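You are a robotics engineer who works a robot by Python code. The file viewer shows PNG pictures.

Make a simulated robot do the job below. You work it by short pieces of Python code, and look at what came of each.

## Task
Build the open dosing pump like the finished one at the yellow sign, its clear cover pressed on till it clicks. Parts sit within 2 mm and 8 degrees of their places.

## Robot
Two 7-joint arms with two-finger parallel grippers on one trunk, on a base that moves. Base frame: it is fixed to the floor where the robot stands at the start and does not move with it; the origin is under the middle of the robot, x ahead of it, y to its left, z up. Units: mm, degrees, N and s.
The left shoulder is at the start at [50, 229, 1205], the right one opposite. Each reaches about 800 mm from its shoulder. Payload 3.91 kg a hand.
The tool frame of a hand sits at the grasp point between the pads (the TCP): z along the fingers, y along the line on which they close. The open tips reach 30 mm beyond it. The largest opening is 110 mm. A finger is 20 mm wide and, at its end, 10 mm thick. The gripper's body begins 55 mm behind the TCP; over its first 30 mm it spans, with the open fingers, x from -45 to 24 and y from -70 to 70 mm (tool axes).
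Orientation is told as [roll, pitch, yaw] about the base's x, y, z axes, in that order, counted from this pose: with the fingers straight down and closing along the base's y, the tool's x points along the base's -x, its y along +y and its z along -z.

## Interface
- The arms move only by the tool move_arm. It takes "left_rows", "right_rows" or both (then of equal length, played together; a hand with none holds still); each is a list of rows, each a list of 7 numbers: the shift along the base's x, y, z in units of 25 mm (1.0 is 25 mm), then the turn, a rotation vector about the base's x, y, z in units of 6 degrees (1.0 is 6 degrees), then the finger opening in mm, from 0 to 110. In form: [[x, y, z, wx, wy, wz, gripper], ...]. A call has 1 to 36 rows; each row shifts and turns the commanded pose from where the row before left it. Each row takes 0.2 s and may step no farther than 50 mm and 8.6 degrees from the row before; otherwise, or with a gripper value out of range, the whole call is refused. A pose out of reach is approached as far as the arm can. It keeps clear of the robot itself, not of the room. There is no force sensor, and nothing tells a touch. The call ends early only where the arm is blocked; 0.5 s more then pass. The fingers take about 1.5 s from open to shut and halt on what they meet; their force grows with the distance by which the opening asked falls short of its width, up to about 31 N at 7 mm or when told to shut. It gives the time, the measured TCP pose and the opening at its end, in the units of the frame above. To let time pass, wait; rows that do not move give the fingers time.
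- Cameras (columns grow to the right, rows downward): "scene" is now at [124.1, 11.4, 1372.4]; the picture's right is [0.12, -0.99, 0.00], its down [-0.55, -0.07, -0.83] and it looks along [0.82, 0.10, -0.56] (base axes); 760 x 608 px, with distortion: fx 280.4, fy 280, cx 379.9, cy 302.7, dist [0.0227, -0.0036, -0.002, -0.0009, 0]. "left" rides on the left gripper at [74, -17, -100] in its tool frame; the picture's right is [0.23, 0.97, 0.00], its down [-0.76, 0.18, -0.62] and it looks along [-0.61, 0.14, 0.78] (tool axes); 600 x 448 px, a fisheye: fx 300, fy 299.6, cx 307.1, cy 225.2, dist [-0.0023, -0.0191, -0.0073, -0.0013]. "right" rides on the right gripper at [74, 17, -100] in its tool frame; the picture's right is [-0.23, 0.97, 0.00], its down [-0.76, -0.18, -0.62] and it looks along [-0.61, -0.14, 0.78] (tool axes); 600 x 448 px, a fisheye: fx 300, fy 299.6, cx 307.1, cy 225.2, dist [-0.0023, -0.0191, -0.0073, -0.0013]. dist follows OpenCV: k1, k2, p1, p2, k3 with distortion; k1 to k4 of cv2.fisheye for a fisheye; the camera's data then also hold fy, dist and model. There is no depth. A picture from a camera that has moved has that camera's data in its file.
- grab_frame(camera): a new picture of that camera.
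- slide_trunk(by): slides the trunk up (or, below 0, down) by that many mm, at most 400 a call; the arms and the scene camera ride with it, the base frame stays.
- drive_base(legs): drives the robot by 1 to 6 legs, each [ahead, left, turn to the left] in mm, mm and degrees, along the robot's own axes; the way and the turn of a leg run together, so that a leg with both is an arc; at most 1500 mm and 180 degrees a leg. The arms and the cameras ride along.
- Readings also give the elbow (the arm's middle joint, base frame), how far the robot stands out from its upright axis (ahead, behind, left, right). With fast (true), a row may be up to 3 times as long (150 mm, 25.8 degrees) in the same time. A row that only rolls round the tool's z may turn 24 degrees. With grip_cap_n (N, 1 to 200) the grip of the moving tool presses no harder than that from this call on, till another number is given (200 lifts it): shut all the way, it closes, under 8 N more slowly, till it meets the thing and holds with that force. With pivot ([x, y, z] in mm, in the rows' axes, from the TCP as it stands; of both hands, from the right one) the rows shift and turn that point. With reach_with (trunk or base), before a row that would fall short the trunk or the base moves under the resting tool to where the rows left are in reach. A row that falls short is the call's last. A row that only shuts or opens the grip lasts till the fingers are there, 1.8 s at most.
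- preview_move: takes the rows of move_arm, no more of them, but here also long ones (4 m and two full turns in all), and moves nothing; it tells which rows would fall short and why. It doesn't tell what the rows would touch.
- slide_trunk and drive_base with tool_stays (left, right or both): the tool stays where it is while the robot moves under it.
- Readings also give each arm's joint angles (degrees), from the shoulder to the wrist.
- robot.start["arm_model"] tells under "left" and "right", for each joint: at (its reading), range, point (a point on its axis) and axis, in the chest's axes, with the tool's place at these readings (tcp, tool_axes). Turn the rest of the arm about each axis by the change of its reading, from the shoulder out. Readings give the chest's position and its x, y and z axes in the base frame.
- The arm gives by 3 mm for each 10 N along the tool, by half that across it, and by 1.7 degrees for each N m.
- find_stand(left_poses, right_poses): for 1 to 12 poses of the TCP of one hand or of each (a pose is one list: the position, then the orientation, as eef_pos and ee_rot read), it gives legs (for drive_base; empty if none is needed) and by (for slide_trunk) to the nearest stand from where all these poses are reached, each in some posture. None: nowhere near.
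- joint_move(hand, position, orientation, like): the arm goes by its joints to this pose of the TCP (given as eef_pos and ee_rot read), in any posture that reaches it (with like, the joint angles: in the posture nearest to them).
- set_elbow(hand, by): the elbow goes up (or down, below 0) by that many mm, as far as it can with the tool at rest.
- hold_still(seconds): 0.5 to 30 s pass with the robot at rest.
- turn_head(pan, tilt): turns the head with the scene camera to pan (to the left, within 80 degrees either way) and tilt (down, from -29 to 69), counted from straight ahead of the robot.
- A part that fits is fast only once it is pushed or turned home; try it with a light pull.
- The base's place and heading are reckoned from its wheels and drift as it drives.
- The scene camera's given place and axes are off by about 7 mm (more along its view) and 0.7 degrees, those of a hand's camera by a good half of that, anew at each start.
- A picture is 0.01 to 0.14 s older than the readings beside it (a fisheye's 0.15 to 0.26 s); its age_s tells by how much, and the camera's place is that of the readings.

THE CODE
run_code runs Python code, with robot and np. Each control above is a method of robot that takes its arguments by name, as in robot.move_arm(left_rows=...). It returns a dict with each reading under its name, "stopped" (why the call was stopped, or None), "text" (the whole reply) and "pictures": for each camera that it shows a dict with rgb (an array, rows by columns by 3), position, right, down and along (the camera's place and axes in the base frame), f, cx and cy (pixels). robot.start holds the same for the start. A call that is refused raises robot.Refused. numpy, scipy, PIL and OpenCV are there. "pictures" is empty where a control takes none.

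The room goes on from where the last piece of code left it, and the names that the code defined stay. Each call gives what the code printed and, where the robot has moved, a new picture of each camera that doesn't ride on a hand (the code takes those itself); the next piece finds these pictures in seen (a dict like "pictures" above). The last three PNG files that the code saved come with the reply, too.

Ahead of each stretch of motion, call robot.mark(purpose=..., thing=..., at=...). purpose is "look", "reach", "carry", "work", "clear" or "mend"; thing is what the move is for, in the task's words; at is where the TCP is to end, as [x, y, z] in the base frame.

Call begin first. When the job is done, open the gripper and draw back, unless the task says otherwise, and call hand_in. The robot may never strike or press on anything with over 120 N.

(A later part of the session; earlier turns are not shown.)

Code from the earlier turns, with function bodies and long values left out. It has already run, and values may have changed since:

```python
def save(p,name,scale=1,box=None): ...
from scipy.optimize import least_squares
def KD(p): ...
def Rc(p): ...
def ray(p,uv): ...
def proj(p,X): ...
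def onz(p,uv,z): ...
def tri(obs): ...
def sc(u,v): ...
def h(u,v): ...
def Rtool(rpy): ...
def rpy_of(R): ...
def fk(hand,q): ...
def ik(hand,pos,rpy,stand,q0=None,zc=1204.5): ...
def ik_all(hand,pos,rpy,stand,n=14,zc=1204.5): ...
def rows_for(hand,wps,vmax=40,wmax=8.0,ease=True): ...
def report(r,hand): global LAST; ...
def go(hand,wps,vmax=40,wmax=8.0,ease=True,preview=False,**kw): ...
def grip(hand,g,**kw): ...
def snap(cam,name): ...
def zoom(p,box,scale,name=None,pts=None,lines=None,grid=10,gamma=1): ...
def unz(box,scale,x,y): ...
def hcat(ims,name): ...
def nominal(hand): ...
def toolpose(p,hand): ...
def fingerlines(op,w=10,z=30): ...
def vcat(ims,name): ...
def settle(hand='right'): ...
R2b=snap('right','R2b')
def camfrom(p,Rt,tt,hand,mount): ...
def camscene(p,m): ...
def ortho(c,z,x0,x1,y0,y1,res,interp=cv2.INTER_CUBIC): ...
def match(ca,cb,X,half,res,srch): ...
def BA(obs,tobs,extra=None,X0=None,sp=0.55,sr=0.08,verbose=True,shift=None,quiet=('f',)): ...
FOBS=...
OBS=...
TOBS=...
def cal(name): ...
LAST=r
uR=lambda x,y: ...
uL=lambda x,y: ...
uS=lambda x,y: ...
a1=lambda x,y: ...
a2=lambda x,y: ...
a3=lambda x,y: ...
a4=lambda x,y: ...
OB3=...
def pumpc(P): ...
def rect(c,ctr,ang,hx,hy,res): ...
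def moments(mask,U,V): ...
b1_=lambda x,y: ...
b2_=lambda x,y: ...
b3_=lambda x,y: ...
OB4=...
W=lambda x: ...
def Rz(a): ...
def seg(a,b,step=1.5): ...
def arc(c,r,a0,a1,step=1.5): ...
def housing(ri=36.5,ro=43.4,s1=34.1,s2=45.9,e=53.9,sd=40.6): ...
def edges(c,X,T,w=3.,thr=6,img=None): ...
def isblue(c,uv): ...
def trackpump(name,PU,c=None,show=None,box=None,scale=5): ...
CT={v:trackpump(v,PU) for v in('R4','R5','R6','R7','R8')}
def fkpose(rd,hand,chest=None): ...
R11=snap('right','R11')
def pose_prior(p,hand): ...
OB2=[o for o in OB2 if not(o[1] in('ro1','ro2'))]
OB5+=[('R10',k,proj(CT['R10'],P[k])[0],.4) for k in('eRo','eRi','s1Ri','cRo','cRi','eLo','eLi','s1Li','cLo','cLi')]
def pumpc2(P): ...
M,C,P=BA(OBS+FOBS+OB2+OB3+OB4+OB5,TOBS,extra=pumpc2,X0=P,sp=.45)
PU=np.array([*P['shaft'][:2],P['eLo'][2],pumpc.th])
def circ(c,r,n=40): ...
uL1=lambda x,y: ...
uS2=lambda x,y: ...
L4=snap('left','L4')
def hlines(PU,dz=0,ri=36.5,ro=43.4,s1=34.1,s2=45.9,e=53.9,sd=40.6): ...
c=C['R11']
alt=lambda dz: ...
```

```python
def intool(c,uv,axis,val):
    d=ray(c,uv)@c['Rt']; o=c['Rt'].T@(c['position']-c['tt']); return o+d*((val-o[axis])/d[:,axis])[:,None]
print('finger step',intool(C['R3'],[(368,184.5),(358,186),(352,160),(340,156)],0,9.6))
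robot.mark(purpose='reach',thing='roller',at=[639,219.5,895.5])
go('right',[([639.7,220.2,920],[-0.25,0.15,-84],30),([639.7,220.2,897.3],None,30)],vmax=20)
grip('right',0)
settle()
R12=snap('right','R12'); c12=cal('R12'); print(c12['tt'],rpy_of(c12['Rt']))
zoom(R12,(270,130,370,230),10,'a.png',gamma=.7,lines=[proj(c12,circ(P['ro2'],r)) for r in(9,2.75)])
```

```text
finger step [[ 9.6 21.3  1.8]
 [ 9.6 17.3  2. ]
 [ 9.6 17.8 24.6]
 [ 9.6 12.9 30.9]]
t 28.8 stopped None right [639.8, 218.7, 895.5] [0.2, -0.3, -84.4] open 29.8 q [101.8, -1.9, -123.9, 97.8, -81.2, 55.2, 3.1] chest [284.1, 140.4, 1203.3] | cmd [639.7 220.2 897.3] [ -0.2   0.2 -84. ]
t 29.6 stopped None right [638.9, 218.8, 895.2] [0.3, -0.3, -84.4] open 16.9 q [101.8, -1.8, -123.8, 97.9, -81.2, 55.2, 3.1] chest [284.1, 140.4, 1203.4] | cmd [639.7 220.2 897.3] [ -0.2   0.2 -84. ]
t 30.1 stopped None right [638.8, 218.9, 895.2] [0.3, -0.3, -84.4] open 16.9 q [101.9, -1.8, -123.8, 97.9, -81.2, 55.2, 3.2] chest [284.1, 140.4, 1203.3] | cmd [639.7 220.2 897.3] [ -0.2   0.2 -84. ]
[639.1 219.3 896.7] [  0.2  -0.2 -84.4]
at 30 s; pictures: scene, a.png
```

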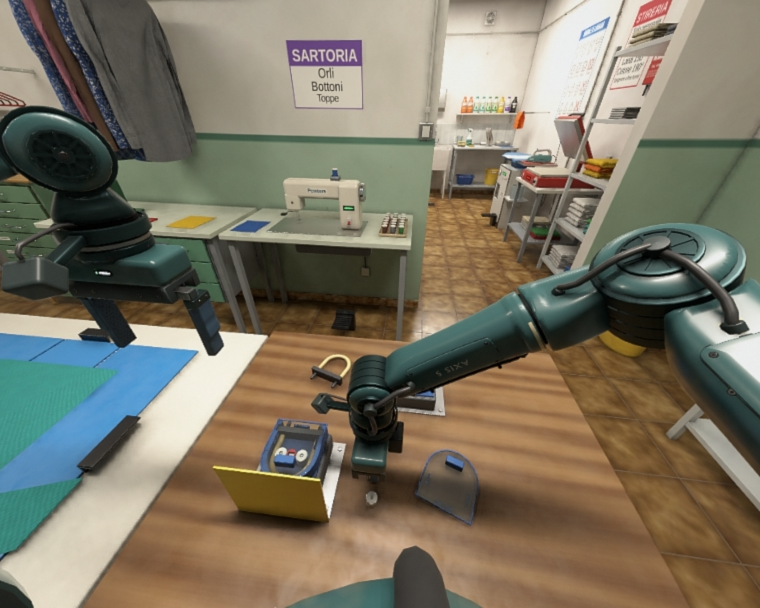

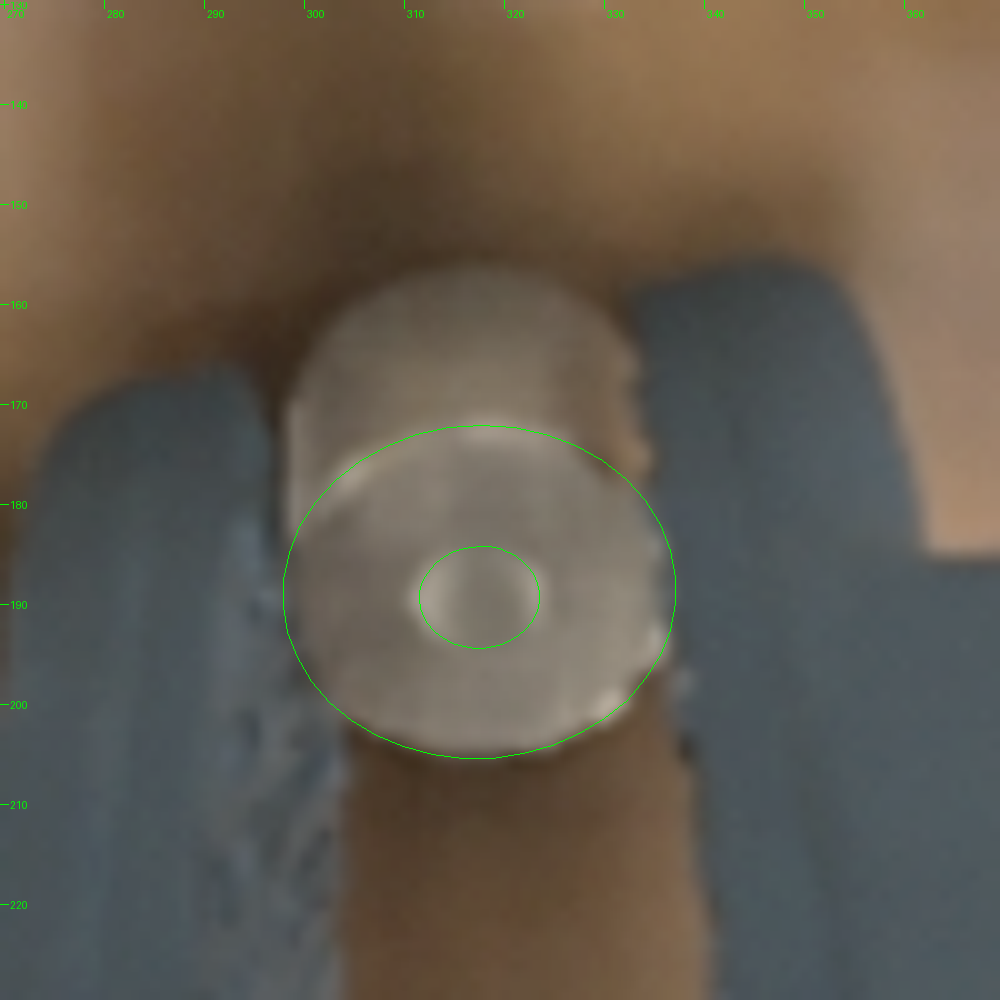

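```python
PINA=onz(C['R10'],unz((305,95),12,218,176),925.8)[0]; PINB=onz(C['R10'],unz((305,95),12,351,800),925.8)[0]; print(PINA,PINB)
def fitroller(c,ztool,r=9.,x0=(0,0),show=None):
    x=np.array([*x0,r],float)
    def pts(x):
        E=np.vstack([arc((x[0],x[1],ztool),x[2],-50,50,.4),arc((x[0],x[1],ztool),x[2],130,230,.4)]); return E[:,:3]@c['Rt'].T+c['tt'],E[:,3:]@c['Rt'].T
    for w in(2.5,1.5):
        n0=len(pts(x)[0]); X,T=pts(x); q,n,ok=edges(c,X,T,w,thr=2); loc=(X-c['tt'])@c['Rt']; u=(loc[:,:2]-x[:2])/x[2]
        def f(y):
            Xl=np.c_[y[:2]+u*y[2],np.full(len(u),ztool)]; return np.r_[((proj(c,Xl@c['Rt'].T+c['tt'])-q)*n).sum(1)[ok],(y[2]-r)*3]
        x=least_squares(f,x,loss='soft_l1',f_scale=.3).x
    return x,q[ok]
robot.mark(purpose='carry',thing='roller',at=[824.7,160.6,946])
go('right',[([642,219,935],None,0),([740,190,985],[-0.2,0.15,-83.8],0),([820,162,980],None,0),([825.5,160.7,965.5],None,0)],vmax=38)
settle()
R13=snap('right','R13'); c=CT['R13']=trackpump('R13',PU)
ZR=896.7-876.4
x,q=fitroller(c,ZR); print('in hand',np.round(x,2).tolist())
b=c['tt']+c['Rt']@[x[0],x[1],ZR+16.2]; print('bottom',np.round(b,2).tolist(),'pin',PINB)
zoom(R13,(260,80,380,220),8,'a.png',gamma=.7,pts=list(q[::4])+list(proj(c,[PINA,(PINA+PINB)/2+[0,0,1.7]])))
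```

```text
[821.  194.5 925.8] [824.6 160.6 925.8]
t 32.2 stopped None right [825.1, 162.2, 966.2] [0.0, -0.1, -83.8] open 16.9 q [100.1, 7.0, -117.3, 66.6, -69.6, 70.9, -37.0] chest [284.1, 140.4, 1203.5] | cmd [825.5 160.7 965.5] [ -0.2   0.2 -83.8]
t 32.7 stopped None right [825.3, 161.9, 966.4] [0.1, -0.1, -83.8] open 16.9 q [100.1, 7.0, -117.4, 66.7, -69.6, 70.9, -37.0] chest [284.1, 140.5, 1203.5] | cmd [825.5 160.7 965.5] [ -0.2   0.2 -83.8]
R13 tool [825.19, 161.32, 967.04] [0.11, -0.18, -83.75] d [-0.25, 0.12, 0.22, -0.03, -0.04, 0.03] n 271 med 0.26 cmd [825.5 160.7 965.5]
in hand [0.65, 0.03, 8.99]
bottom [825.23, 161.86, 930.53] pin [824.6 160.6 925.8]
at 33 s; pictures: scene, a.png
```

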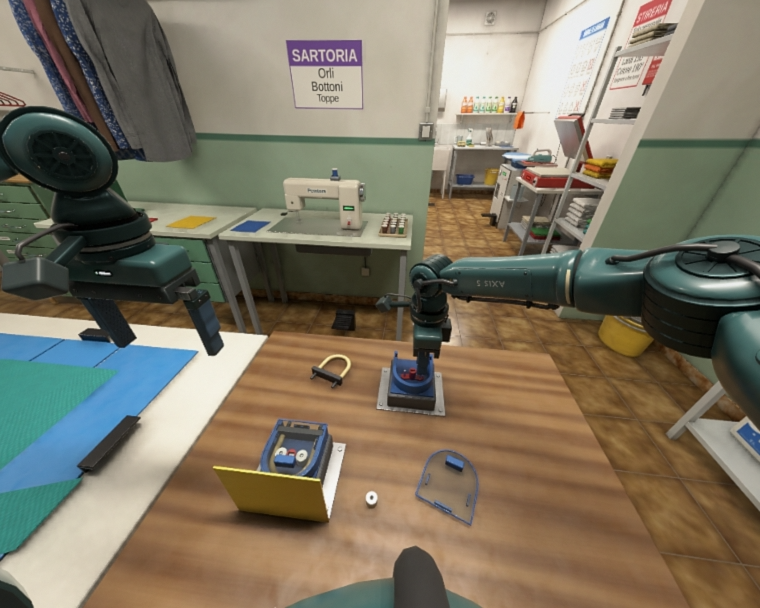

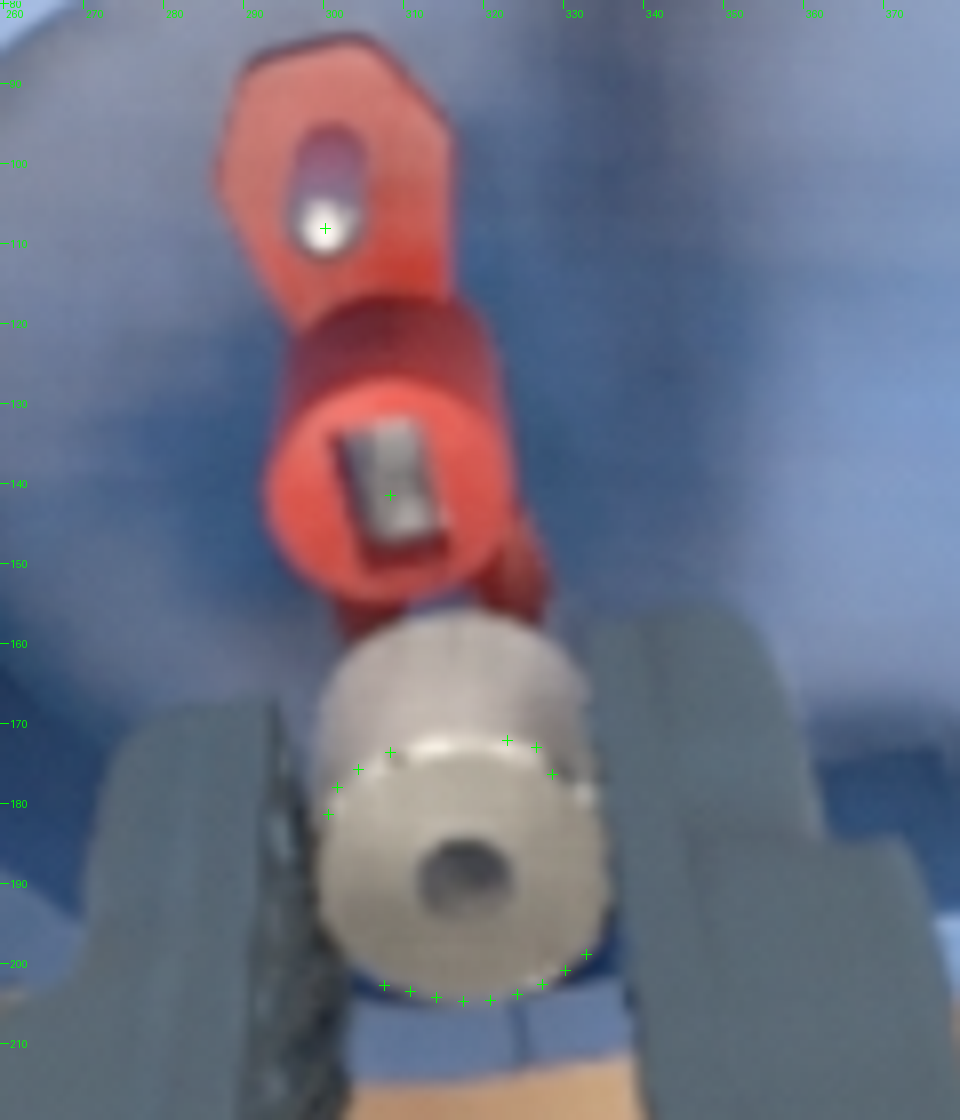

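```python
print(intool(c,unz((260,80),8,465,879),2,ZR))
robot.mark(purpose='work',thing='roller',at=[824.6,160.3,946])
go('right',[([824.85,159.75,963],None,0),([824.85,159.75,954.5],None,0)],vmax=3,ease=False)
settle()
R14=snap('right','R14'); c=CT['R14']=trackpump('R14',PU)
zoom(R14,(260,80,380,220),8,'a.png',gamma=.7,pts=[(317.7,189.4)]+list(proj(c,[PINA,(PINA+PINB)/2+[0,0,1.7]])))
```

```text
[[ 0.2 -0.1 20.3]]
t 33.8 stopped None right [824.3, 159.5, 954.9] [0.1, -0.1, -83.8] open 16.9 q [99.0, 7.1, -117.9, 66.9, -70.4, 69.7, -36.7] chest [284.1, 140.4, 1203.5] | cmd [824.9 159.8 954.5] [ -0.2   0.2 -83.8]
t 34.3 stopped None right [824.3, 159.6, 954.9] [0.1, -0.1, -83.8] open 16.9 q [99.0, 7.1, -117.9, 66.9, -70.4, 69.7, -36.7] chest [284.1, 140.5, 1203.5] | cmd [824.9 159.8 954.5] [ -0.2   0.2 -83.8]
R14 tool [824.09, 159.68, 954.98] [0.06, -0.19, -83.82] d [-0.3, 0.68, -0.03, -0.05, -0.01, -0.0] n 262 med 0.25 cmd [824.9 159.8 954.5]
at 34 s; pictures: scene, a.png
```

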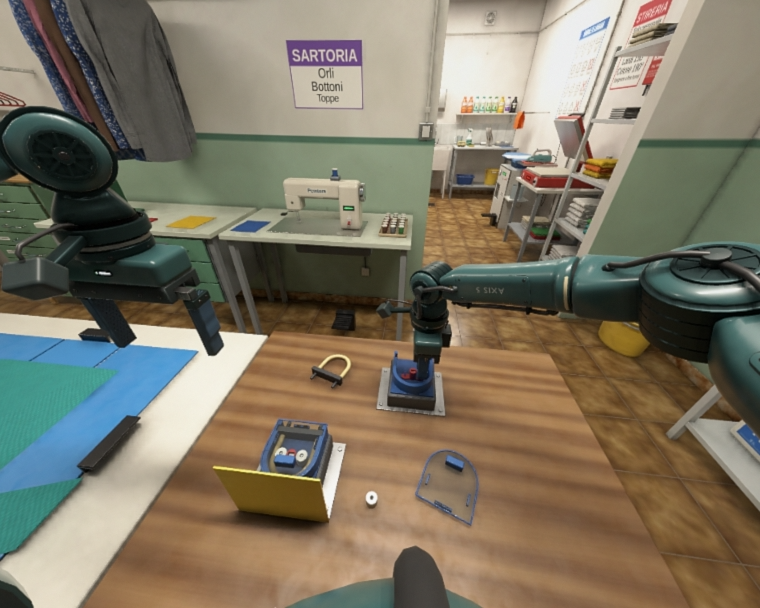

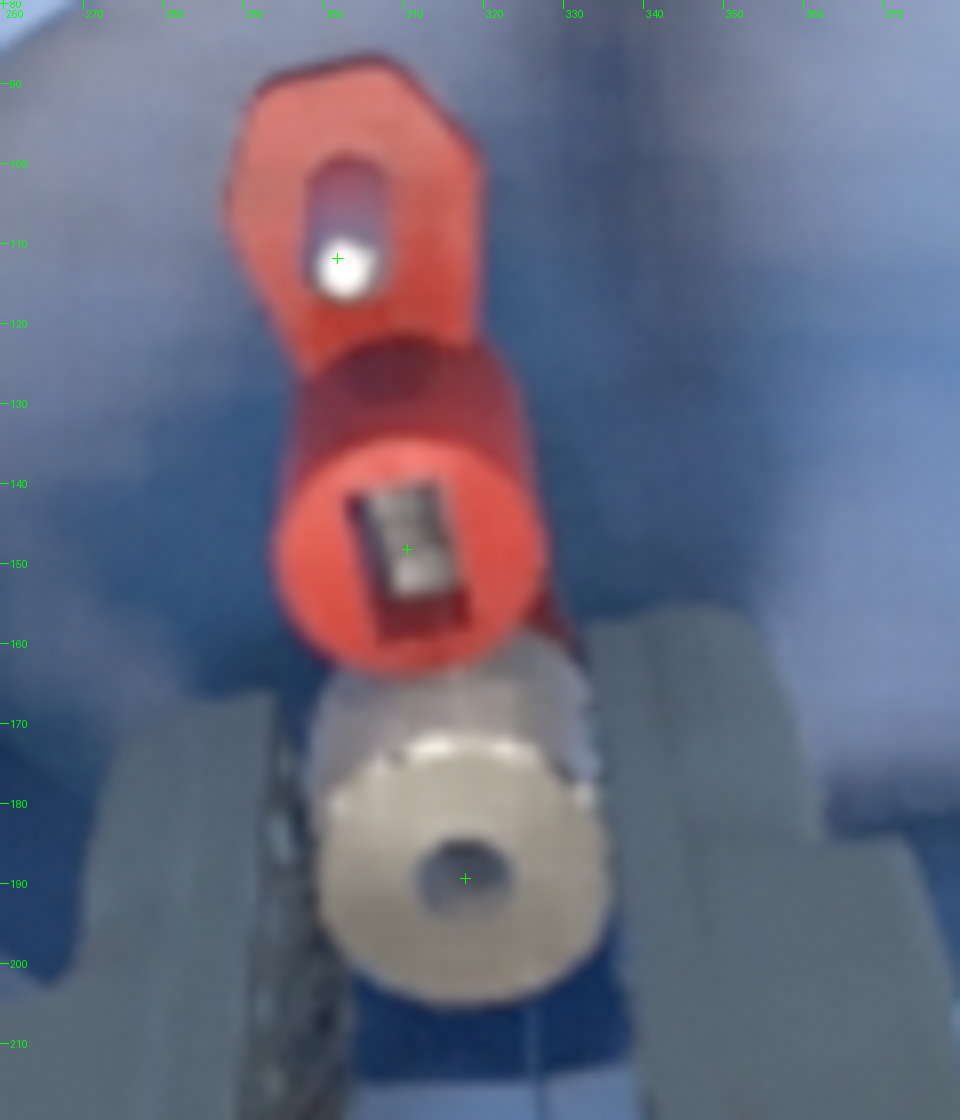

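```python
go('right',[([824.95,160.0,942],None,0)],vmax=4,ease=False)
settle()
R15=snap('right','R15'); c=CT['R15']=trackpump('R15',PU)
zoom(R15,(260,80,380,220),8,'a.png',gamma=.7,pts=[(317.7,189.4)]+list(proj(c,[PINA,(PINA+PINB)/2+[0,0,1.7]])))
```

```text
t 35.3 stopped None right [825.4, 160.0, 946.1] [0.2, -0.1, -83.9] open 16.9 q [98.0, 6.9, -118.1, 66.2, -70.9, 69.0, -36.9] chest [283.5, 140.9, 1204.3] | cmd [825. 160. 942.] [ -0.2   0.2 -83.8]
t 35.8 stopped None right [825.4, 160.1, 946.1] [0.2, -0.1, -83.9] open 16.9 q [98.0, 6.9, -118.1, 66.2, -70.9, 69.0, -36.9] chest [283.6, 140.9, 1204.1] | cmd [825. 160. 942.] [ -0.2   0.2 -83.8]
R15 tool [824.51, 159.71, 946.81] [0.21, -0.15, -83.85] d [-1.05, -0.01, -0.46, -0.1, -0.01, 0.05] n 258 med 0.26 cmd [825. 160. 942.]
at 36 s; pictures: scene, a.png
```

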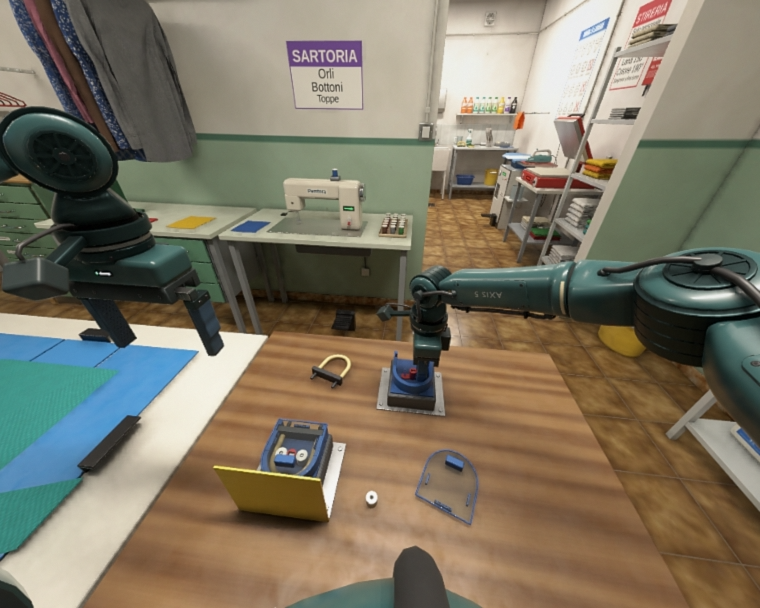

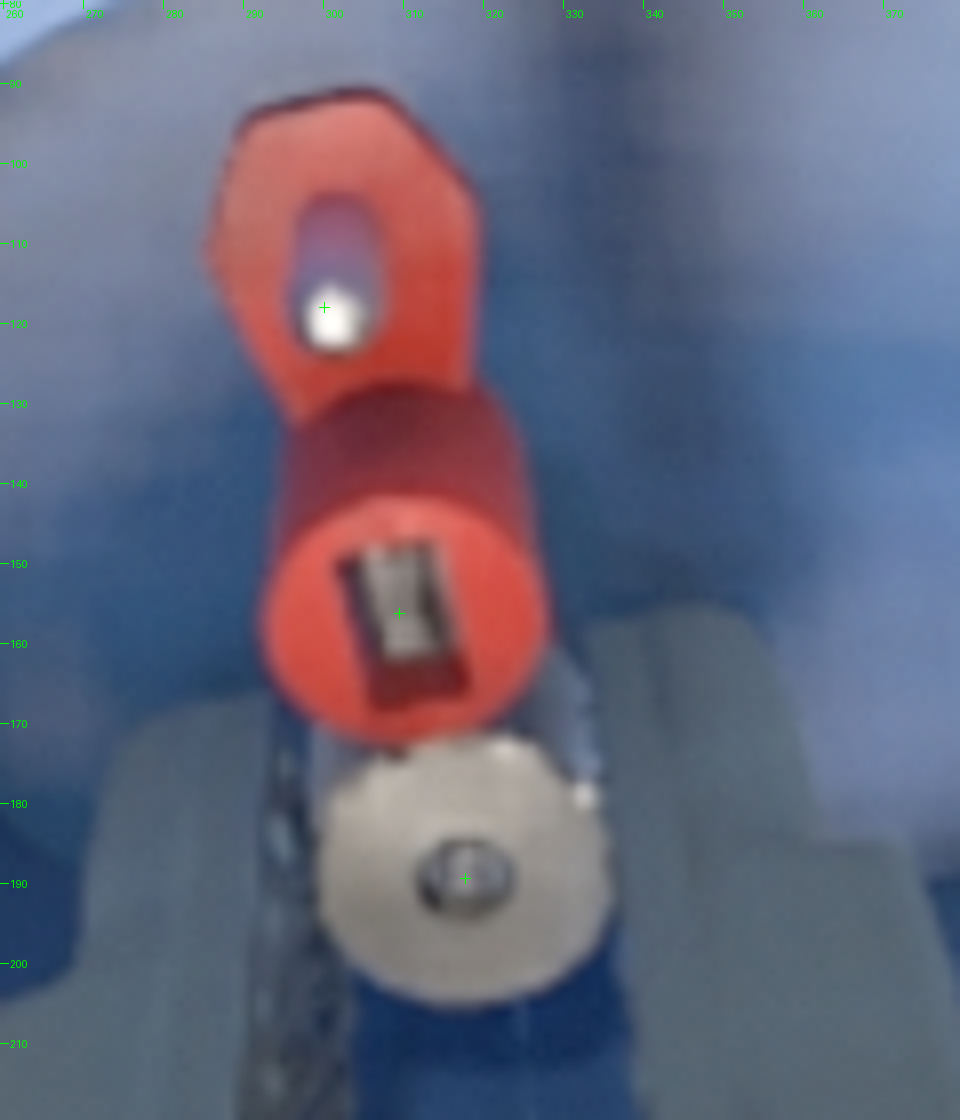

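```python
robot.mark(purpose='clear',thing='roller',at=[824,160,975])
go('right',[([824.95,160.0,946],None,0)])
grip('right',21.5)
robot.mark(purpose='reach',thing='roller',at=[593,212.3,896])
go('right',[([824.95,160.0,972],None,21.5),([790,168,988],None,26),([640,200,970],[-0.25,0.15,-84],30),([594,211,935],None,30)],vmax=40)
settle()
R16=snap('right','R16'); c=cal('R16'); print(c['tt'],rpy_of(c['Rt']))
save(R16,'b.png',2); u=proj(c,P['ro1'])[0]; b=(int(u[0])-30,int(u[1])-35,int(u[0])+30,int(u[1])+25); print(b)
zoom(R16,b,12,'a.png',gamma=.7,lines=[proj(c,circ(P['ro1'],r)) for r in(9,2.75)])
```

```text
t 36.3 stopped None right [825.5, 160.2, 946.2] [0.1, -0.2, -83.8] open 16.9 q [98.1, 6.9, -118.1, 66.3, -70.8, 69.1, -36.9] chest [282.3, 140.4, 1203.1] | cmd [825. 160. 946.] [ -0.2   0.2 -83.8]
t 36.9 stopped None right [824.5, 160.0, 944.7] [0.1, -0.2, -83.8] open 21.7 q [98.0, 6.9, -118.1, 66.3, -70.9, 69.0, -36.8] chest [282.4, 140.5, 1203.2] | cmd [825. 160. 946.] [ -0.2   0.2 -83.8]
t 39.1 stopped None right [593.4, 210.5, 935.6] [0.1, -0.1, -83.9] open 30.0 q [107.9, -0.4, -120.3, 109.5, -81.3, 56.1, 11.7] chest [284.1, 140.9, 1204.6] | cmd [594. 211. 935.] [ -0.2   0.2 -84. ]
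t 39.6 stopped None right [593.6, 210.6, 935.7] [0.1, -0.1, -83.9] open 30.0 q [107.9, -0.4, -120.3, 109.4, -81.2, 56.2, 11.6] chest [284.0, 141.0, 1204.6] | cmd [594. 211. 935.] [ -0.2   0.2 -84. ]
[593.1 210.2 936.2] [  0.1   0.  -83.9]
(285, 115, 345, 175)
at 40 s; pictures: scene, b.png, a.png
```

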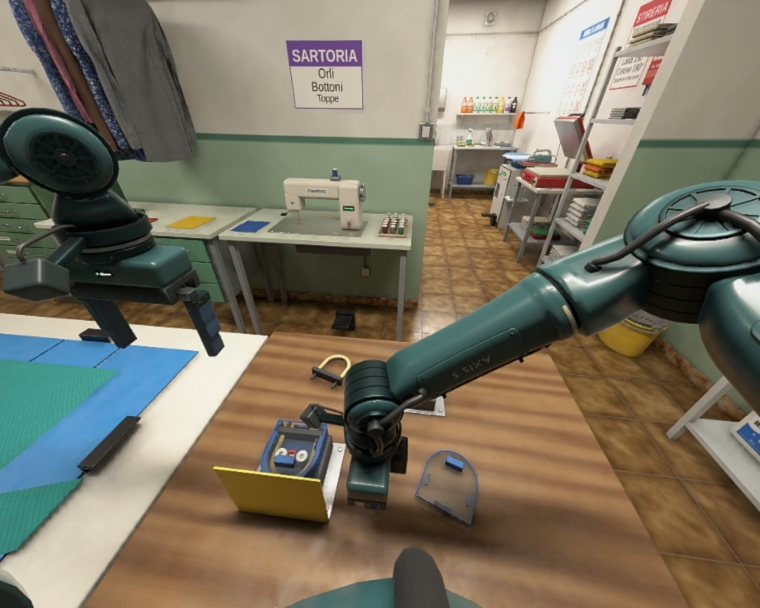

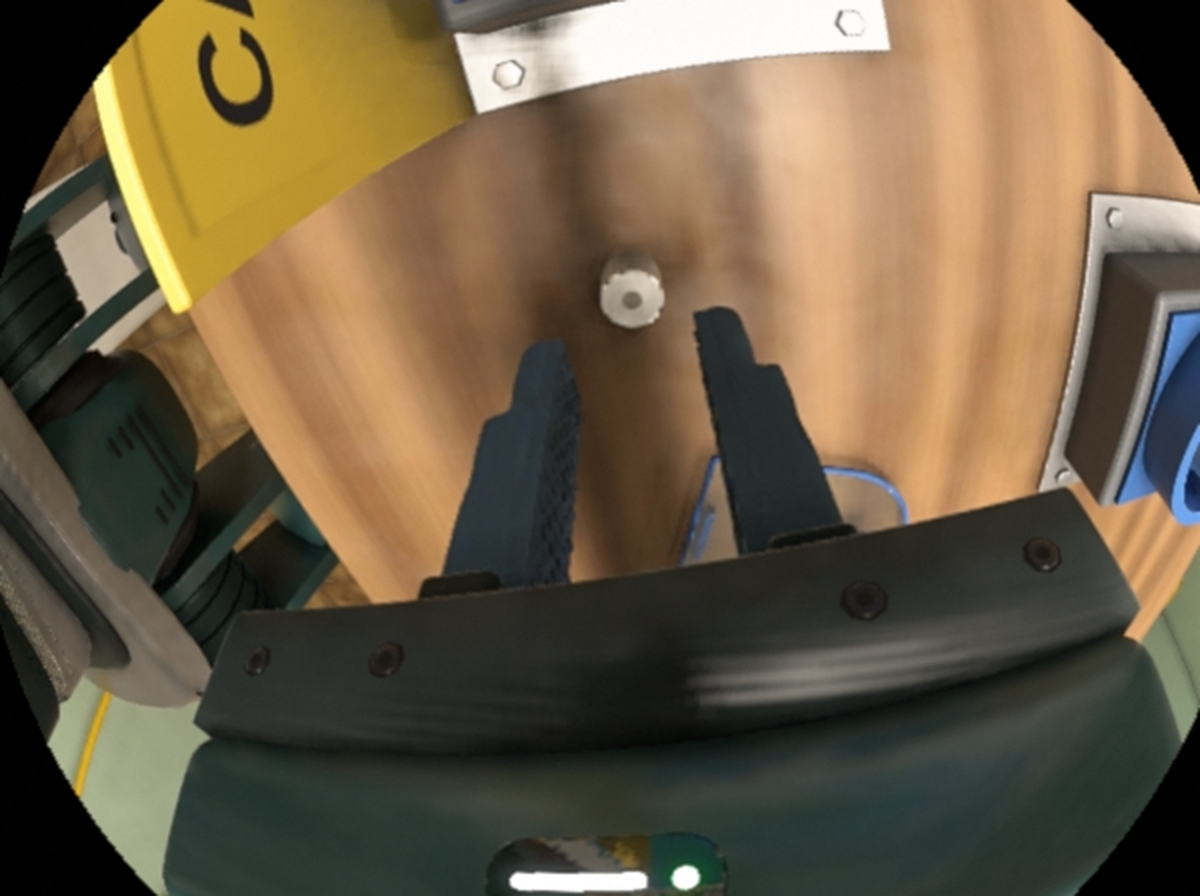

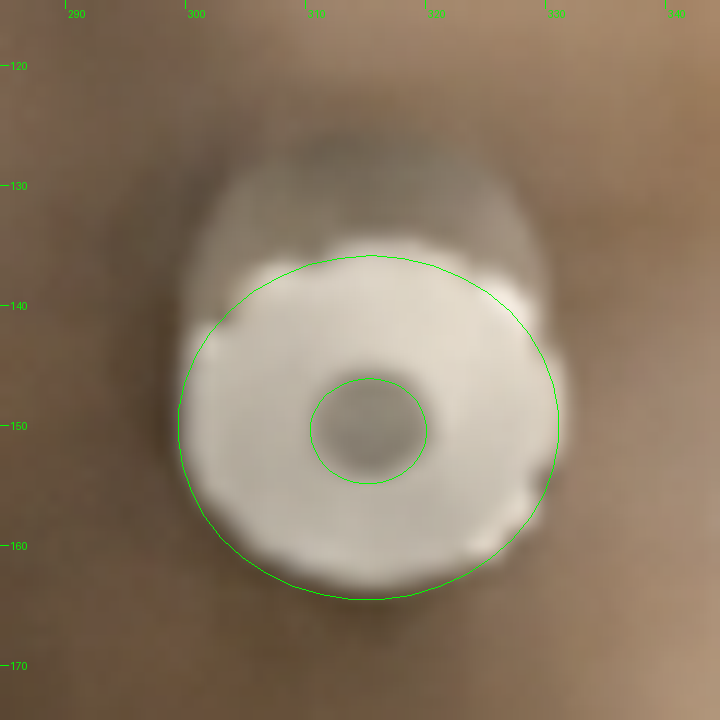

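```python
go('right',[([594.0,213.5,915],None,30),([594.0,213.5,896.2],None,30)],vmax=18)
grip('right',0)
settle()
R17=snap('right','R17'); c17=cal('R17'); print(c17['tt'],rpy_of(c17['Rt']))
ZR2=c17['tt'][2]-876.4
robot.mark(purpose='carry',thing='roller',at=[821.2,194,946])
go('right',[([598,211,935],None,0),([730,195,985],[-0.2,0.15,-83.8],0),([816,194,980],None,0),([821.7,193.5,965],None,0)],vmax=38)
settle()
R18=snap('right','R18'); c=CT['R18']=trackpump('R18',PU)
x,q=fitroller(c,ZR2); print('in hand',np.round(x,2).tolist(),ZR2)
zoom(R18,(260,130,380,240),8,'a.png',gamma=.7,pts=list(q[::4])+list(proj(c,[PINB+[0,0,.5],(PINA+PINB)/2+[0,0,1.7]])))
zoom(R17,(280,145,355,215),12,'b.png',gamma=.7)
```

```text
t 40.8 stopped None right [593.1, 214.4, 895.8] [0.1, -0.1, -83.9] open 30.0 q [103.6, -3.4, -124.5, 106.3, -85.3, 52.7, 13.3] chest [283.3, 141.5, 1205.4] | cmd [594.  213.5 896.2] [ -0.2   0.2 -84. ]
t 41.3 stopped None right [593.2, 214.3, 895.7] [0.1, -0.1, -84.0] open 16.7 q [103.6, -3.4, -124.5, 106.3, -85.3, 52.7, 13.3] chest [283.2, 141.6, 1205.4] | cmd [594.  213.5 896.2] [ -0.2   0.2 -84. ]
t 41.8 stopped None right [593.1, 214.4, 895.7] [0.1, -0.1, -83.9] open 16.6 q [103.6, -3.4, -124.5, 106.3, -85.3, 52.7, 13.3] chest [283.2, 141.6, 1205.4] | cmd [594.  213.5 896.2] [ -0.2   0.2 -84. ]
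[592.9 214.  896.5] [  0.1  -0.  -83.9]
t 44.1 stopped None right [823.0, 194.1, 964.5] [0.1, -0.1, -83.9] open 16.6 q [98.5, 1.7, -116.5, 61.2, -69.0, 71.7, -36.5] chest [283.6, 140.4, 1206.0] | cmd [821.7 193.5 965. ] [ -0.2   0.2 -83.8]
t 44.6 stopped None right [822.8, 194.0, 964.5] [0.1, -0.1, -83.9] open 16.6 q [98.6, 1.7, -116.5, 61.4, -69.1, 71.7, -36.4] chest [283.6, 140.5, 1206.0] | cmd [821.7 193.5 965. ] [ -0.2   0.2 -83.8]
R18 tool [822.58, 193.52, 965.04] [0.14, -0.01, -83.88] d [-0.11, -0.13, -0.8, 0.01, -0.01, 0.02] n 234 med 0.24 cmd [821.7 193.5 965. ]
in hand [-0.44, -0.02, 9.02] 20.130568286042262
at 45 s; pictures: scene, a.png, b.png
```

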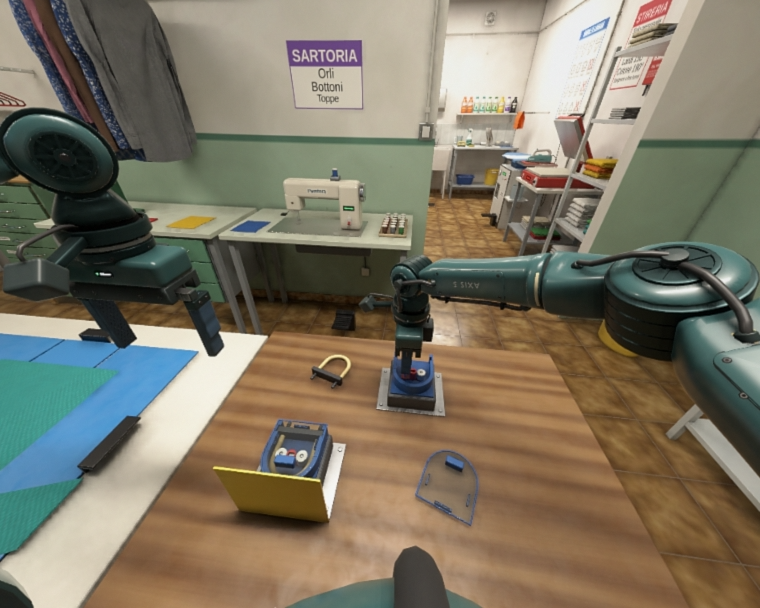

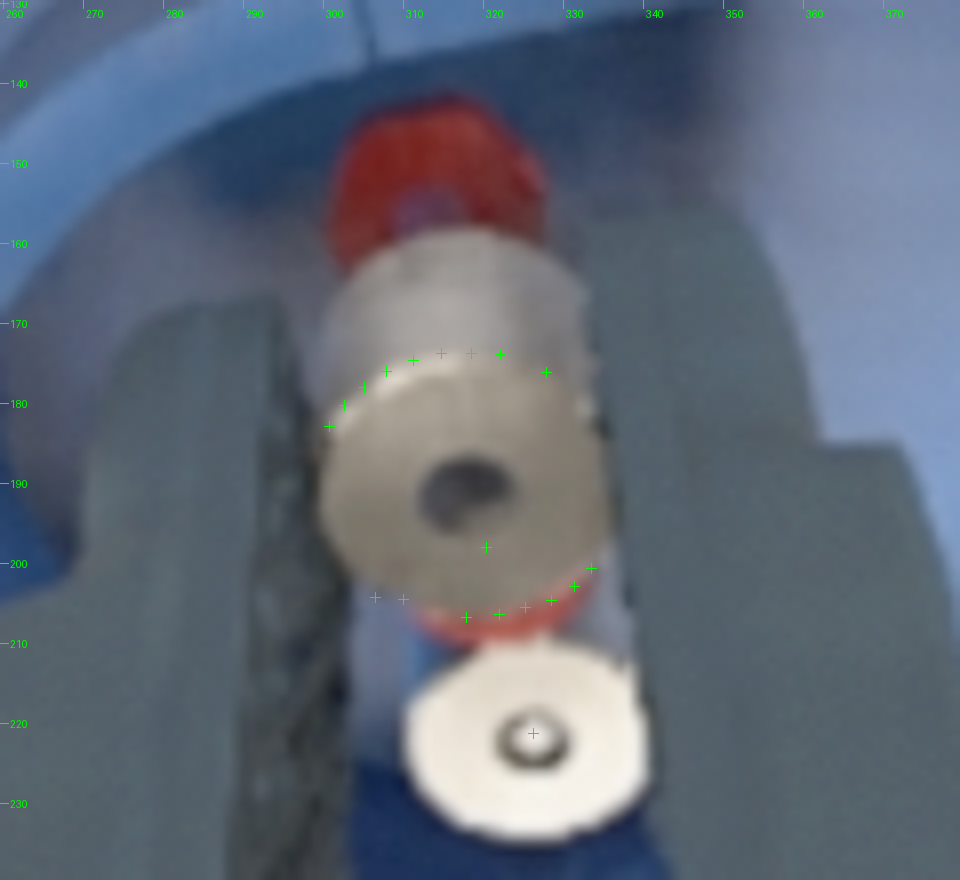

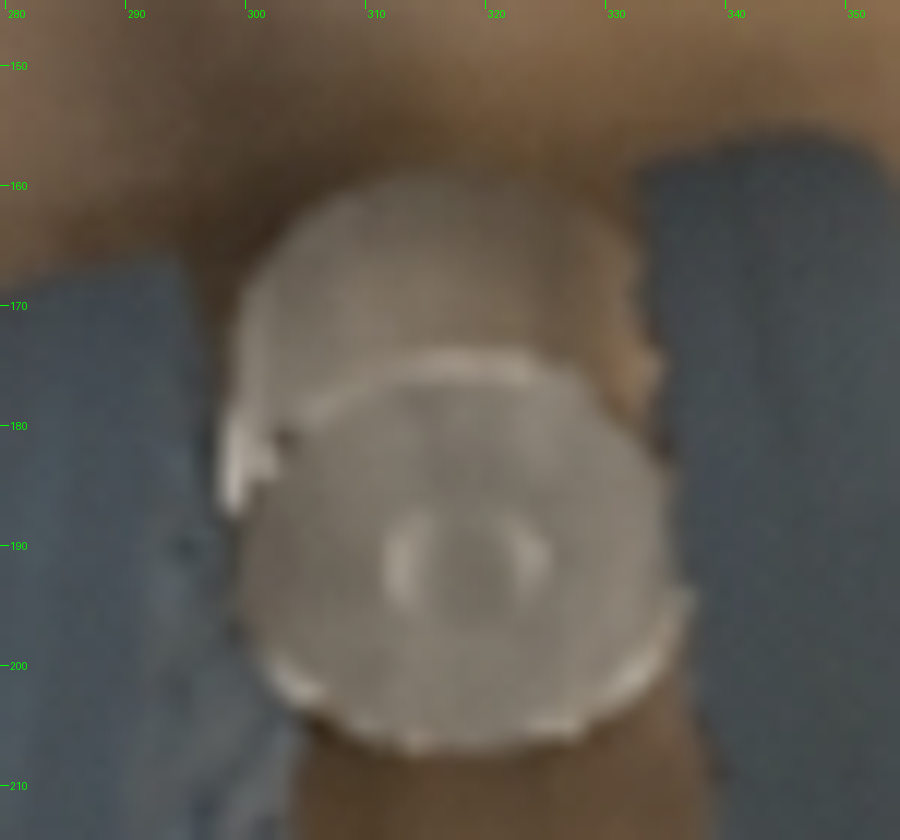

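```python
pa15=onz(CT['R15'],unz((260,80),8,333,321),926.3)[0]; pb15=onz(CT['R15'],unz((260,80),8,465,879),926.3)[0]; pb18=onz(c,unz((260,130),8,533,738),926.3)[0]
print(pa15,pb15,pb18,np.linalg.norm(pa15-pb15))
hole=intool(c,unz((260,130),8,467,497),2,ZR2)[0]; print(hole)
b=c['tt']+c['Rt']@[hole[0],hole[1],ZR2+16.2]; print('bottom',np.round(b,2).tolist())
zoom(R18,(290,135,340,175),20,'a.png',gamma=.6,lines=[proj(c,circ([*pa15[:2],910.2],2.4))])
```

```text
[821.3 193.9 926.3] [824.5 159.8 926.3] [824.5 160.2 926.3] 34.259131733958306
[-0.9 -0.2 20.1]
bottom [822.56, 192.63, 928.71]
at 45 s; pictures: a.png
```

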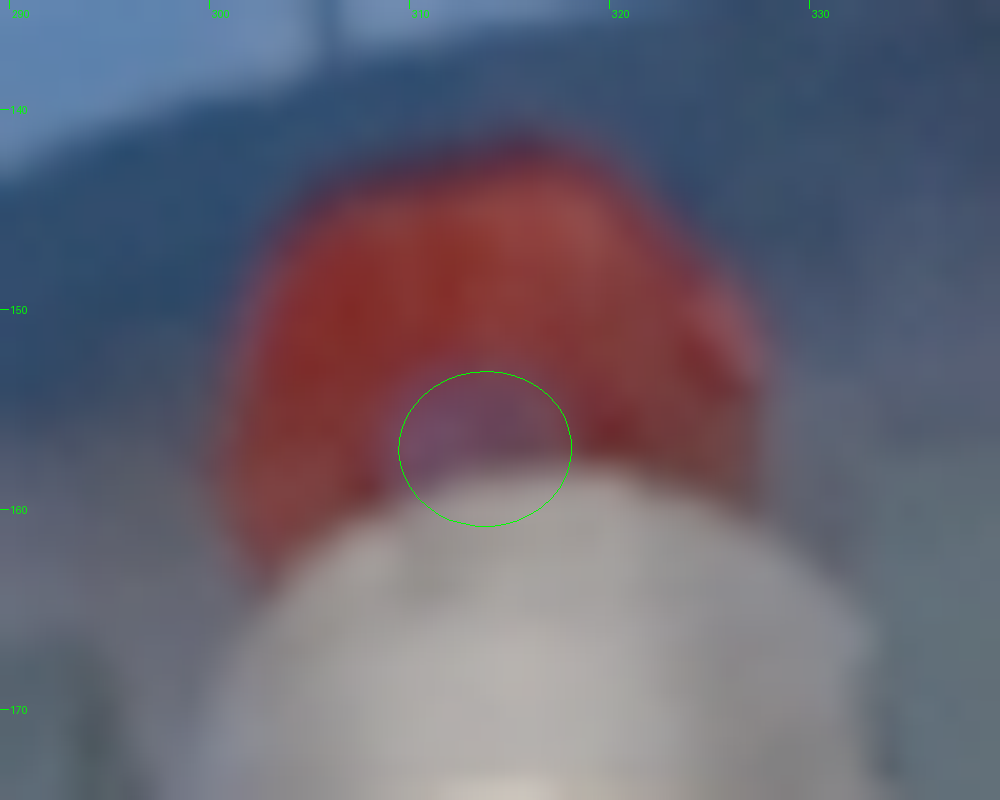

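```python
robot.mark(purpose='work',thing='roller',at=[821.2,195.1,946.5])
go('right',[([821.0,195.05,964.3],None,0)])
settle()
R19=snap('right','R19'); c=CT['R19']=trackpump('R19',PU)
b=c['tt']+c['Rt']@[hole[0],hole[1],ZR2+16.2]; print('bottom',np.round(b,2).tolist(), fkpose(LAST,'right')[0])
```

```text
t 45.0 stopped None right [820.2, 195.5, 965.9] [0.1, -0.1, -84.0] open 16.6 q [98.6, 1.5, -116.5, 61.5, -69.1, 71.7, -36.0] chest [283.6, 140.5, 1206.0] | cmd [821.  195.1 964.3] [ -0.2   0.2 -83.8]
t 45.5 stopped None right [820.3, 195.6, 966.1] [0.1, -0.1, -83.9] open 16.6 q [98.6, 1.5, -116.5, 61.5, -69.1, 71.7, -36.1] chest [283.6, 140.5, 1206.0] | cmd [821.  195.1 964.3] [ -0.2   0.2 -83.8]
R19 tool [821.25, 195.28, 965.01] [0.08, -0.02, -83.9] d [0.36, 0.18, -0.98, 0.0, 0.03, 0.01] n 229 med 0.24 cmd [821.  195.1 964.3]
bottom [821.19, 194.38, 928.68] [821.  195.3 966.4]
at 46 s; pictures: scene
```

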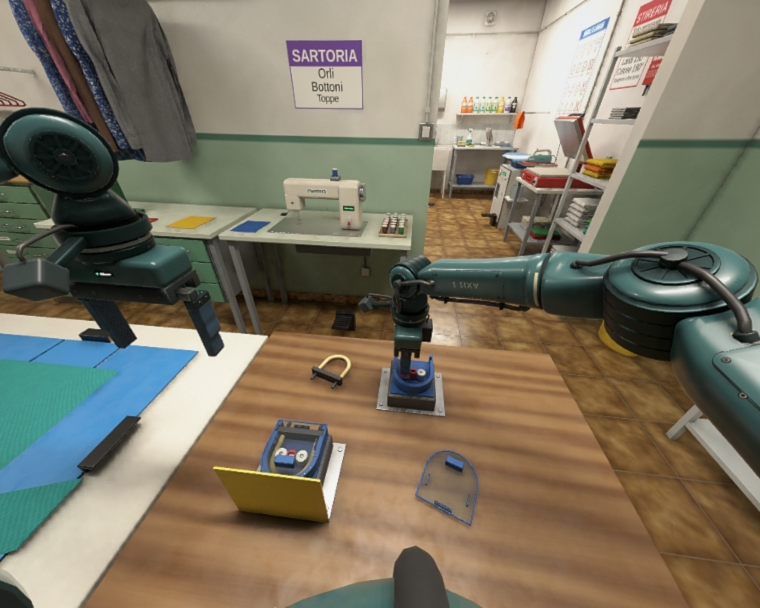

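```python
go('right',[([821.4,195.05,955],None,0)],vmax=3,ease=False)
settle()
R20=snap('right','R20'); c=CT['R20']=trackpump('R20',PU)
zoom(R20,(260,130,380,250),8,'a.png',gamma=.7,pts=[unz((260,130),8,467,497)])
```

```text
t 46.7 stopped None right [821.0, 194.4, 954.5] [0.1, -0.1, -83.9] open 16.6 q [97.5, 1.4, -116.9, 61.2, -69.7, 70.9, -36.1] chest [283.6, 140.5, 1206.0] | cmd [821.4 195.1 955. ] [ -0.2   0.2 -83.8]
t 47.2 stopped None right [821.0, 194.6, 954.6] [0.1, -0.1, -83.9] open 16.6 q [97.6, 1.4, -116.9, 61.2, -69.6, 70.9, -36.1] chest [283.6, 140.4, 1206.0] | cmd [821.4 195.1 955. ] [ -0.2   0.2 -83.8]
R20 tool [821.15, 194.77, 954.95] [0.1, -0.0, -83.9] d [-0.38, 0.24, -0.98, 0.05, -0.0, 0.02] n 222 med 0.25 cmd [821.4 195.1 955. ]
at 47 s; pictures: scene, a.png
```

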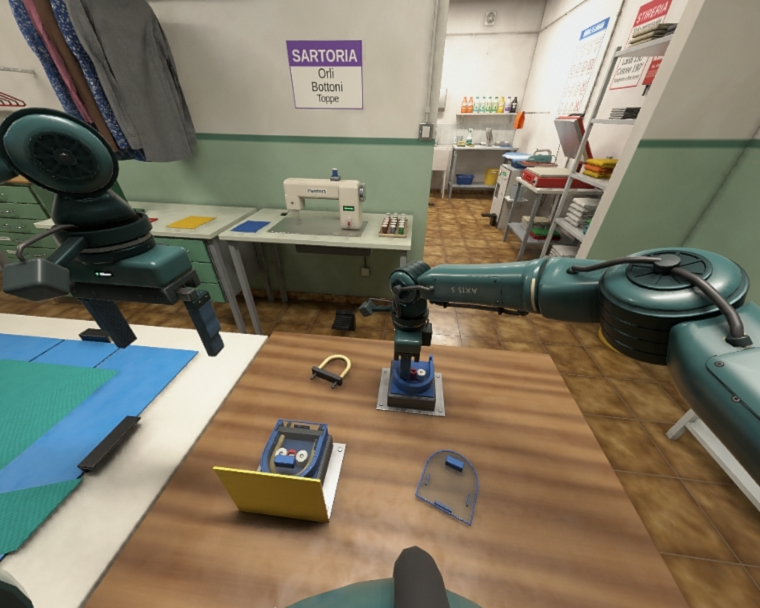

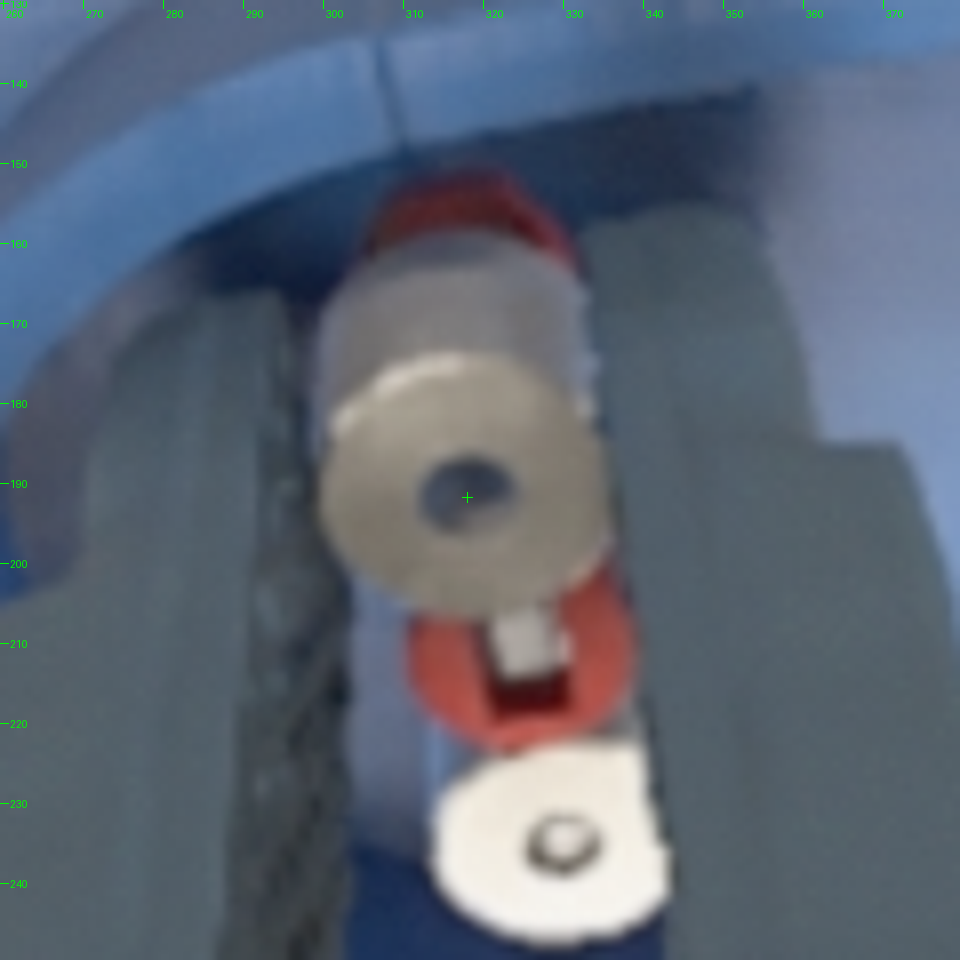

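```python
go('right',[([821.5,195.1,942.5],None,0)],vmax=4,ease=False)
settle()
R21=snap('right','R21'); c=CT['R21']=trackpump('R21',PU); print('roller top',c['tt'][2]-ZR2)
zoom(R21,(260,130,380,260),8,'a.png',gamma=.7,pts=[unz((260,130),8,467,497)])
st=(283.3,140.7,5.42)
qB=[80,29,-94,71,84,-78,-63]
for pos,rpy,q0 in [([800,390,990],[0,0,-103],qB),([815,373,897],[0,0,-103],qB),([850,280,1000],[0,0,-184],[85,10,-95,50,85,-80,40]),([863,181,945],[0,0,95.6],[85,0,-95,40,85,-80,136]),([863,181,1000],[0,0,95.6],[85,0,-95,40,85,-80,136])]:
    print(pos,rpy,ik('left',pos,rpy,st,q0,1205.5),ik('left',pos,rpy,st,None,1205.5)[1])
```

```text
t 48.3 stopped None right [821.5, 194.7, 947.4] [0.2, -0.1, -83.9] open 16.6 q [96.5, 1.0, -117.2, 60.6, -70.2, 70.2, -36.1] chest [283.0, 139.7, 1205.4] | cmd [821.5 195.1 942.5] [ -0.2   0.2 -83.8]
t 48.8 stopped None right [821.5, 194.8, 947.4] [0.2, -0.2, -84.0] open 16.6 q [96.5, 1.0, -117.2, 60.5, -70.2, 70.2, -36.1] chest [283.0, 139.7, 1205.3] | cmd [821.5 195.1 942.5] [ -0.2   0.2 -83.8]
R21 tool [820.81, 195.27, 946.37] [0.23, -0.12, -83.93] d [-0.56, 0.7, -0.81, -0.04, -0.02, 0.08] n 205 med 0.24 cmd [821.5 195.1 942.5]
roller top 926.2411848179866
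[800, 390, 990] [0, 0, -103] (array([ 87.8,  36.3, -91.2,  81.1,  88.6, -87.2, -63.6]), np.float64(0.000490557234263811)) 29.415931620523672
[815, 373, 897] [0, 0, -103] (array([ 79.3,  29.9, -94.5,  71.9,  84.1, -77.9, -65.4]), np.float64(9.35161933238467e-05)) 82.83676462801526
[850, 280, 1000] [0, 0, -184] (array([  89.7,  -11. , -145. ,    4. ,  149.2,  -95.3,  170. ]), np.float64(71.24031057606383)) 147.07772740559003
[863, 181, 945] [0, 0, 95.6] (array([ 83.7,  -5.3, -93.4,  39. ,  88.2, -83.3, 134.8]), np.float64(0.000515415273231883)) 183.4025616715686
[863, 181, 1000] [0, 0, 95.6] (array([ 88.9,  -4.1, -91.4,  41.7,  90.2, -88.3, 136. ]), np.float64(0.0003391553068785878)) 165.95716351586736
at 49 s; pictures: scene, a.png
```

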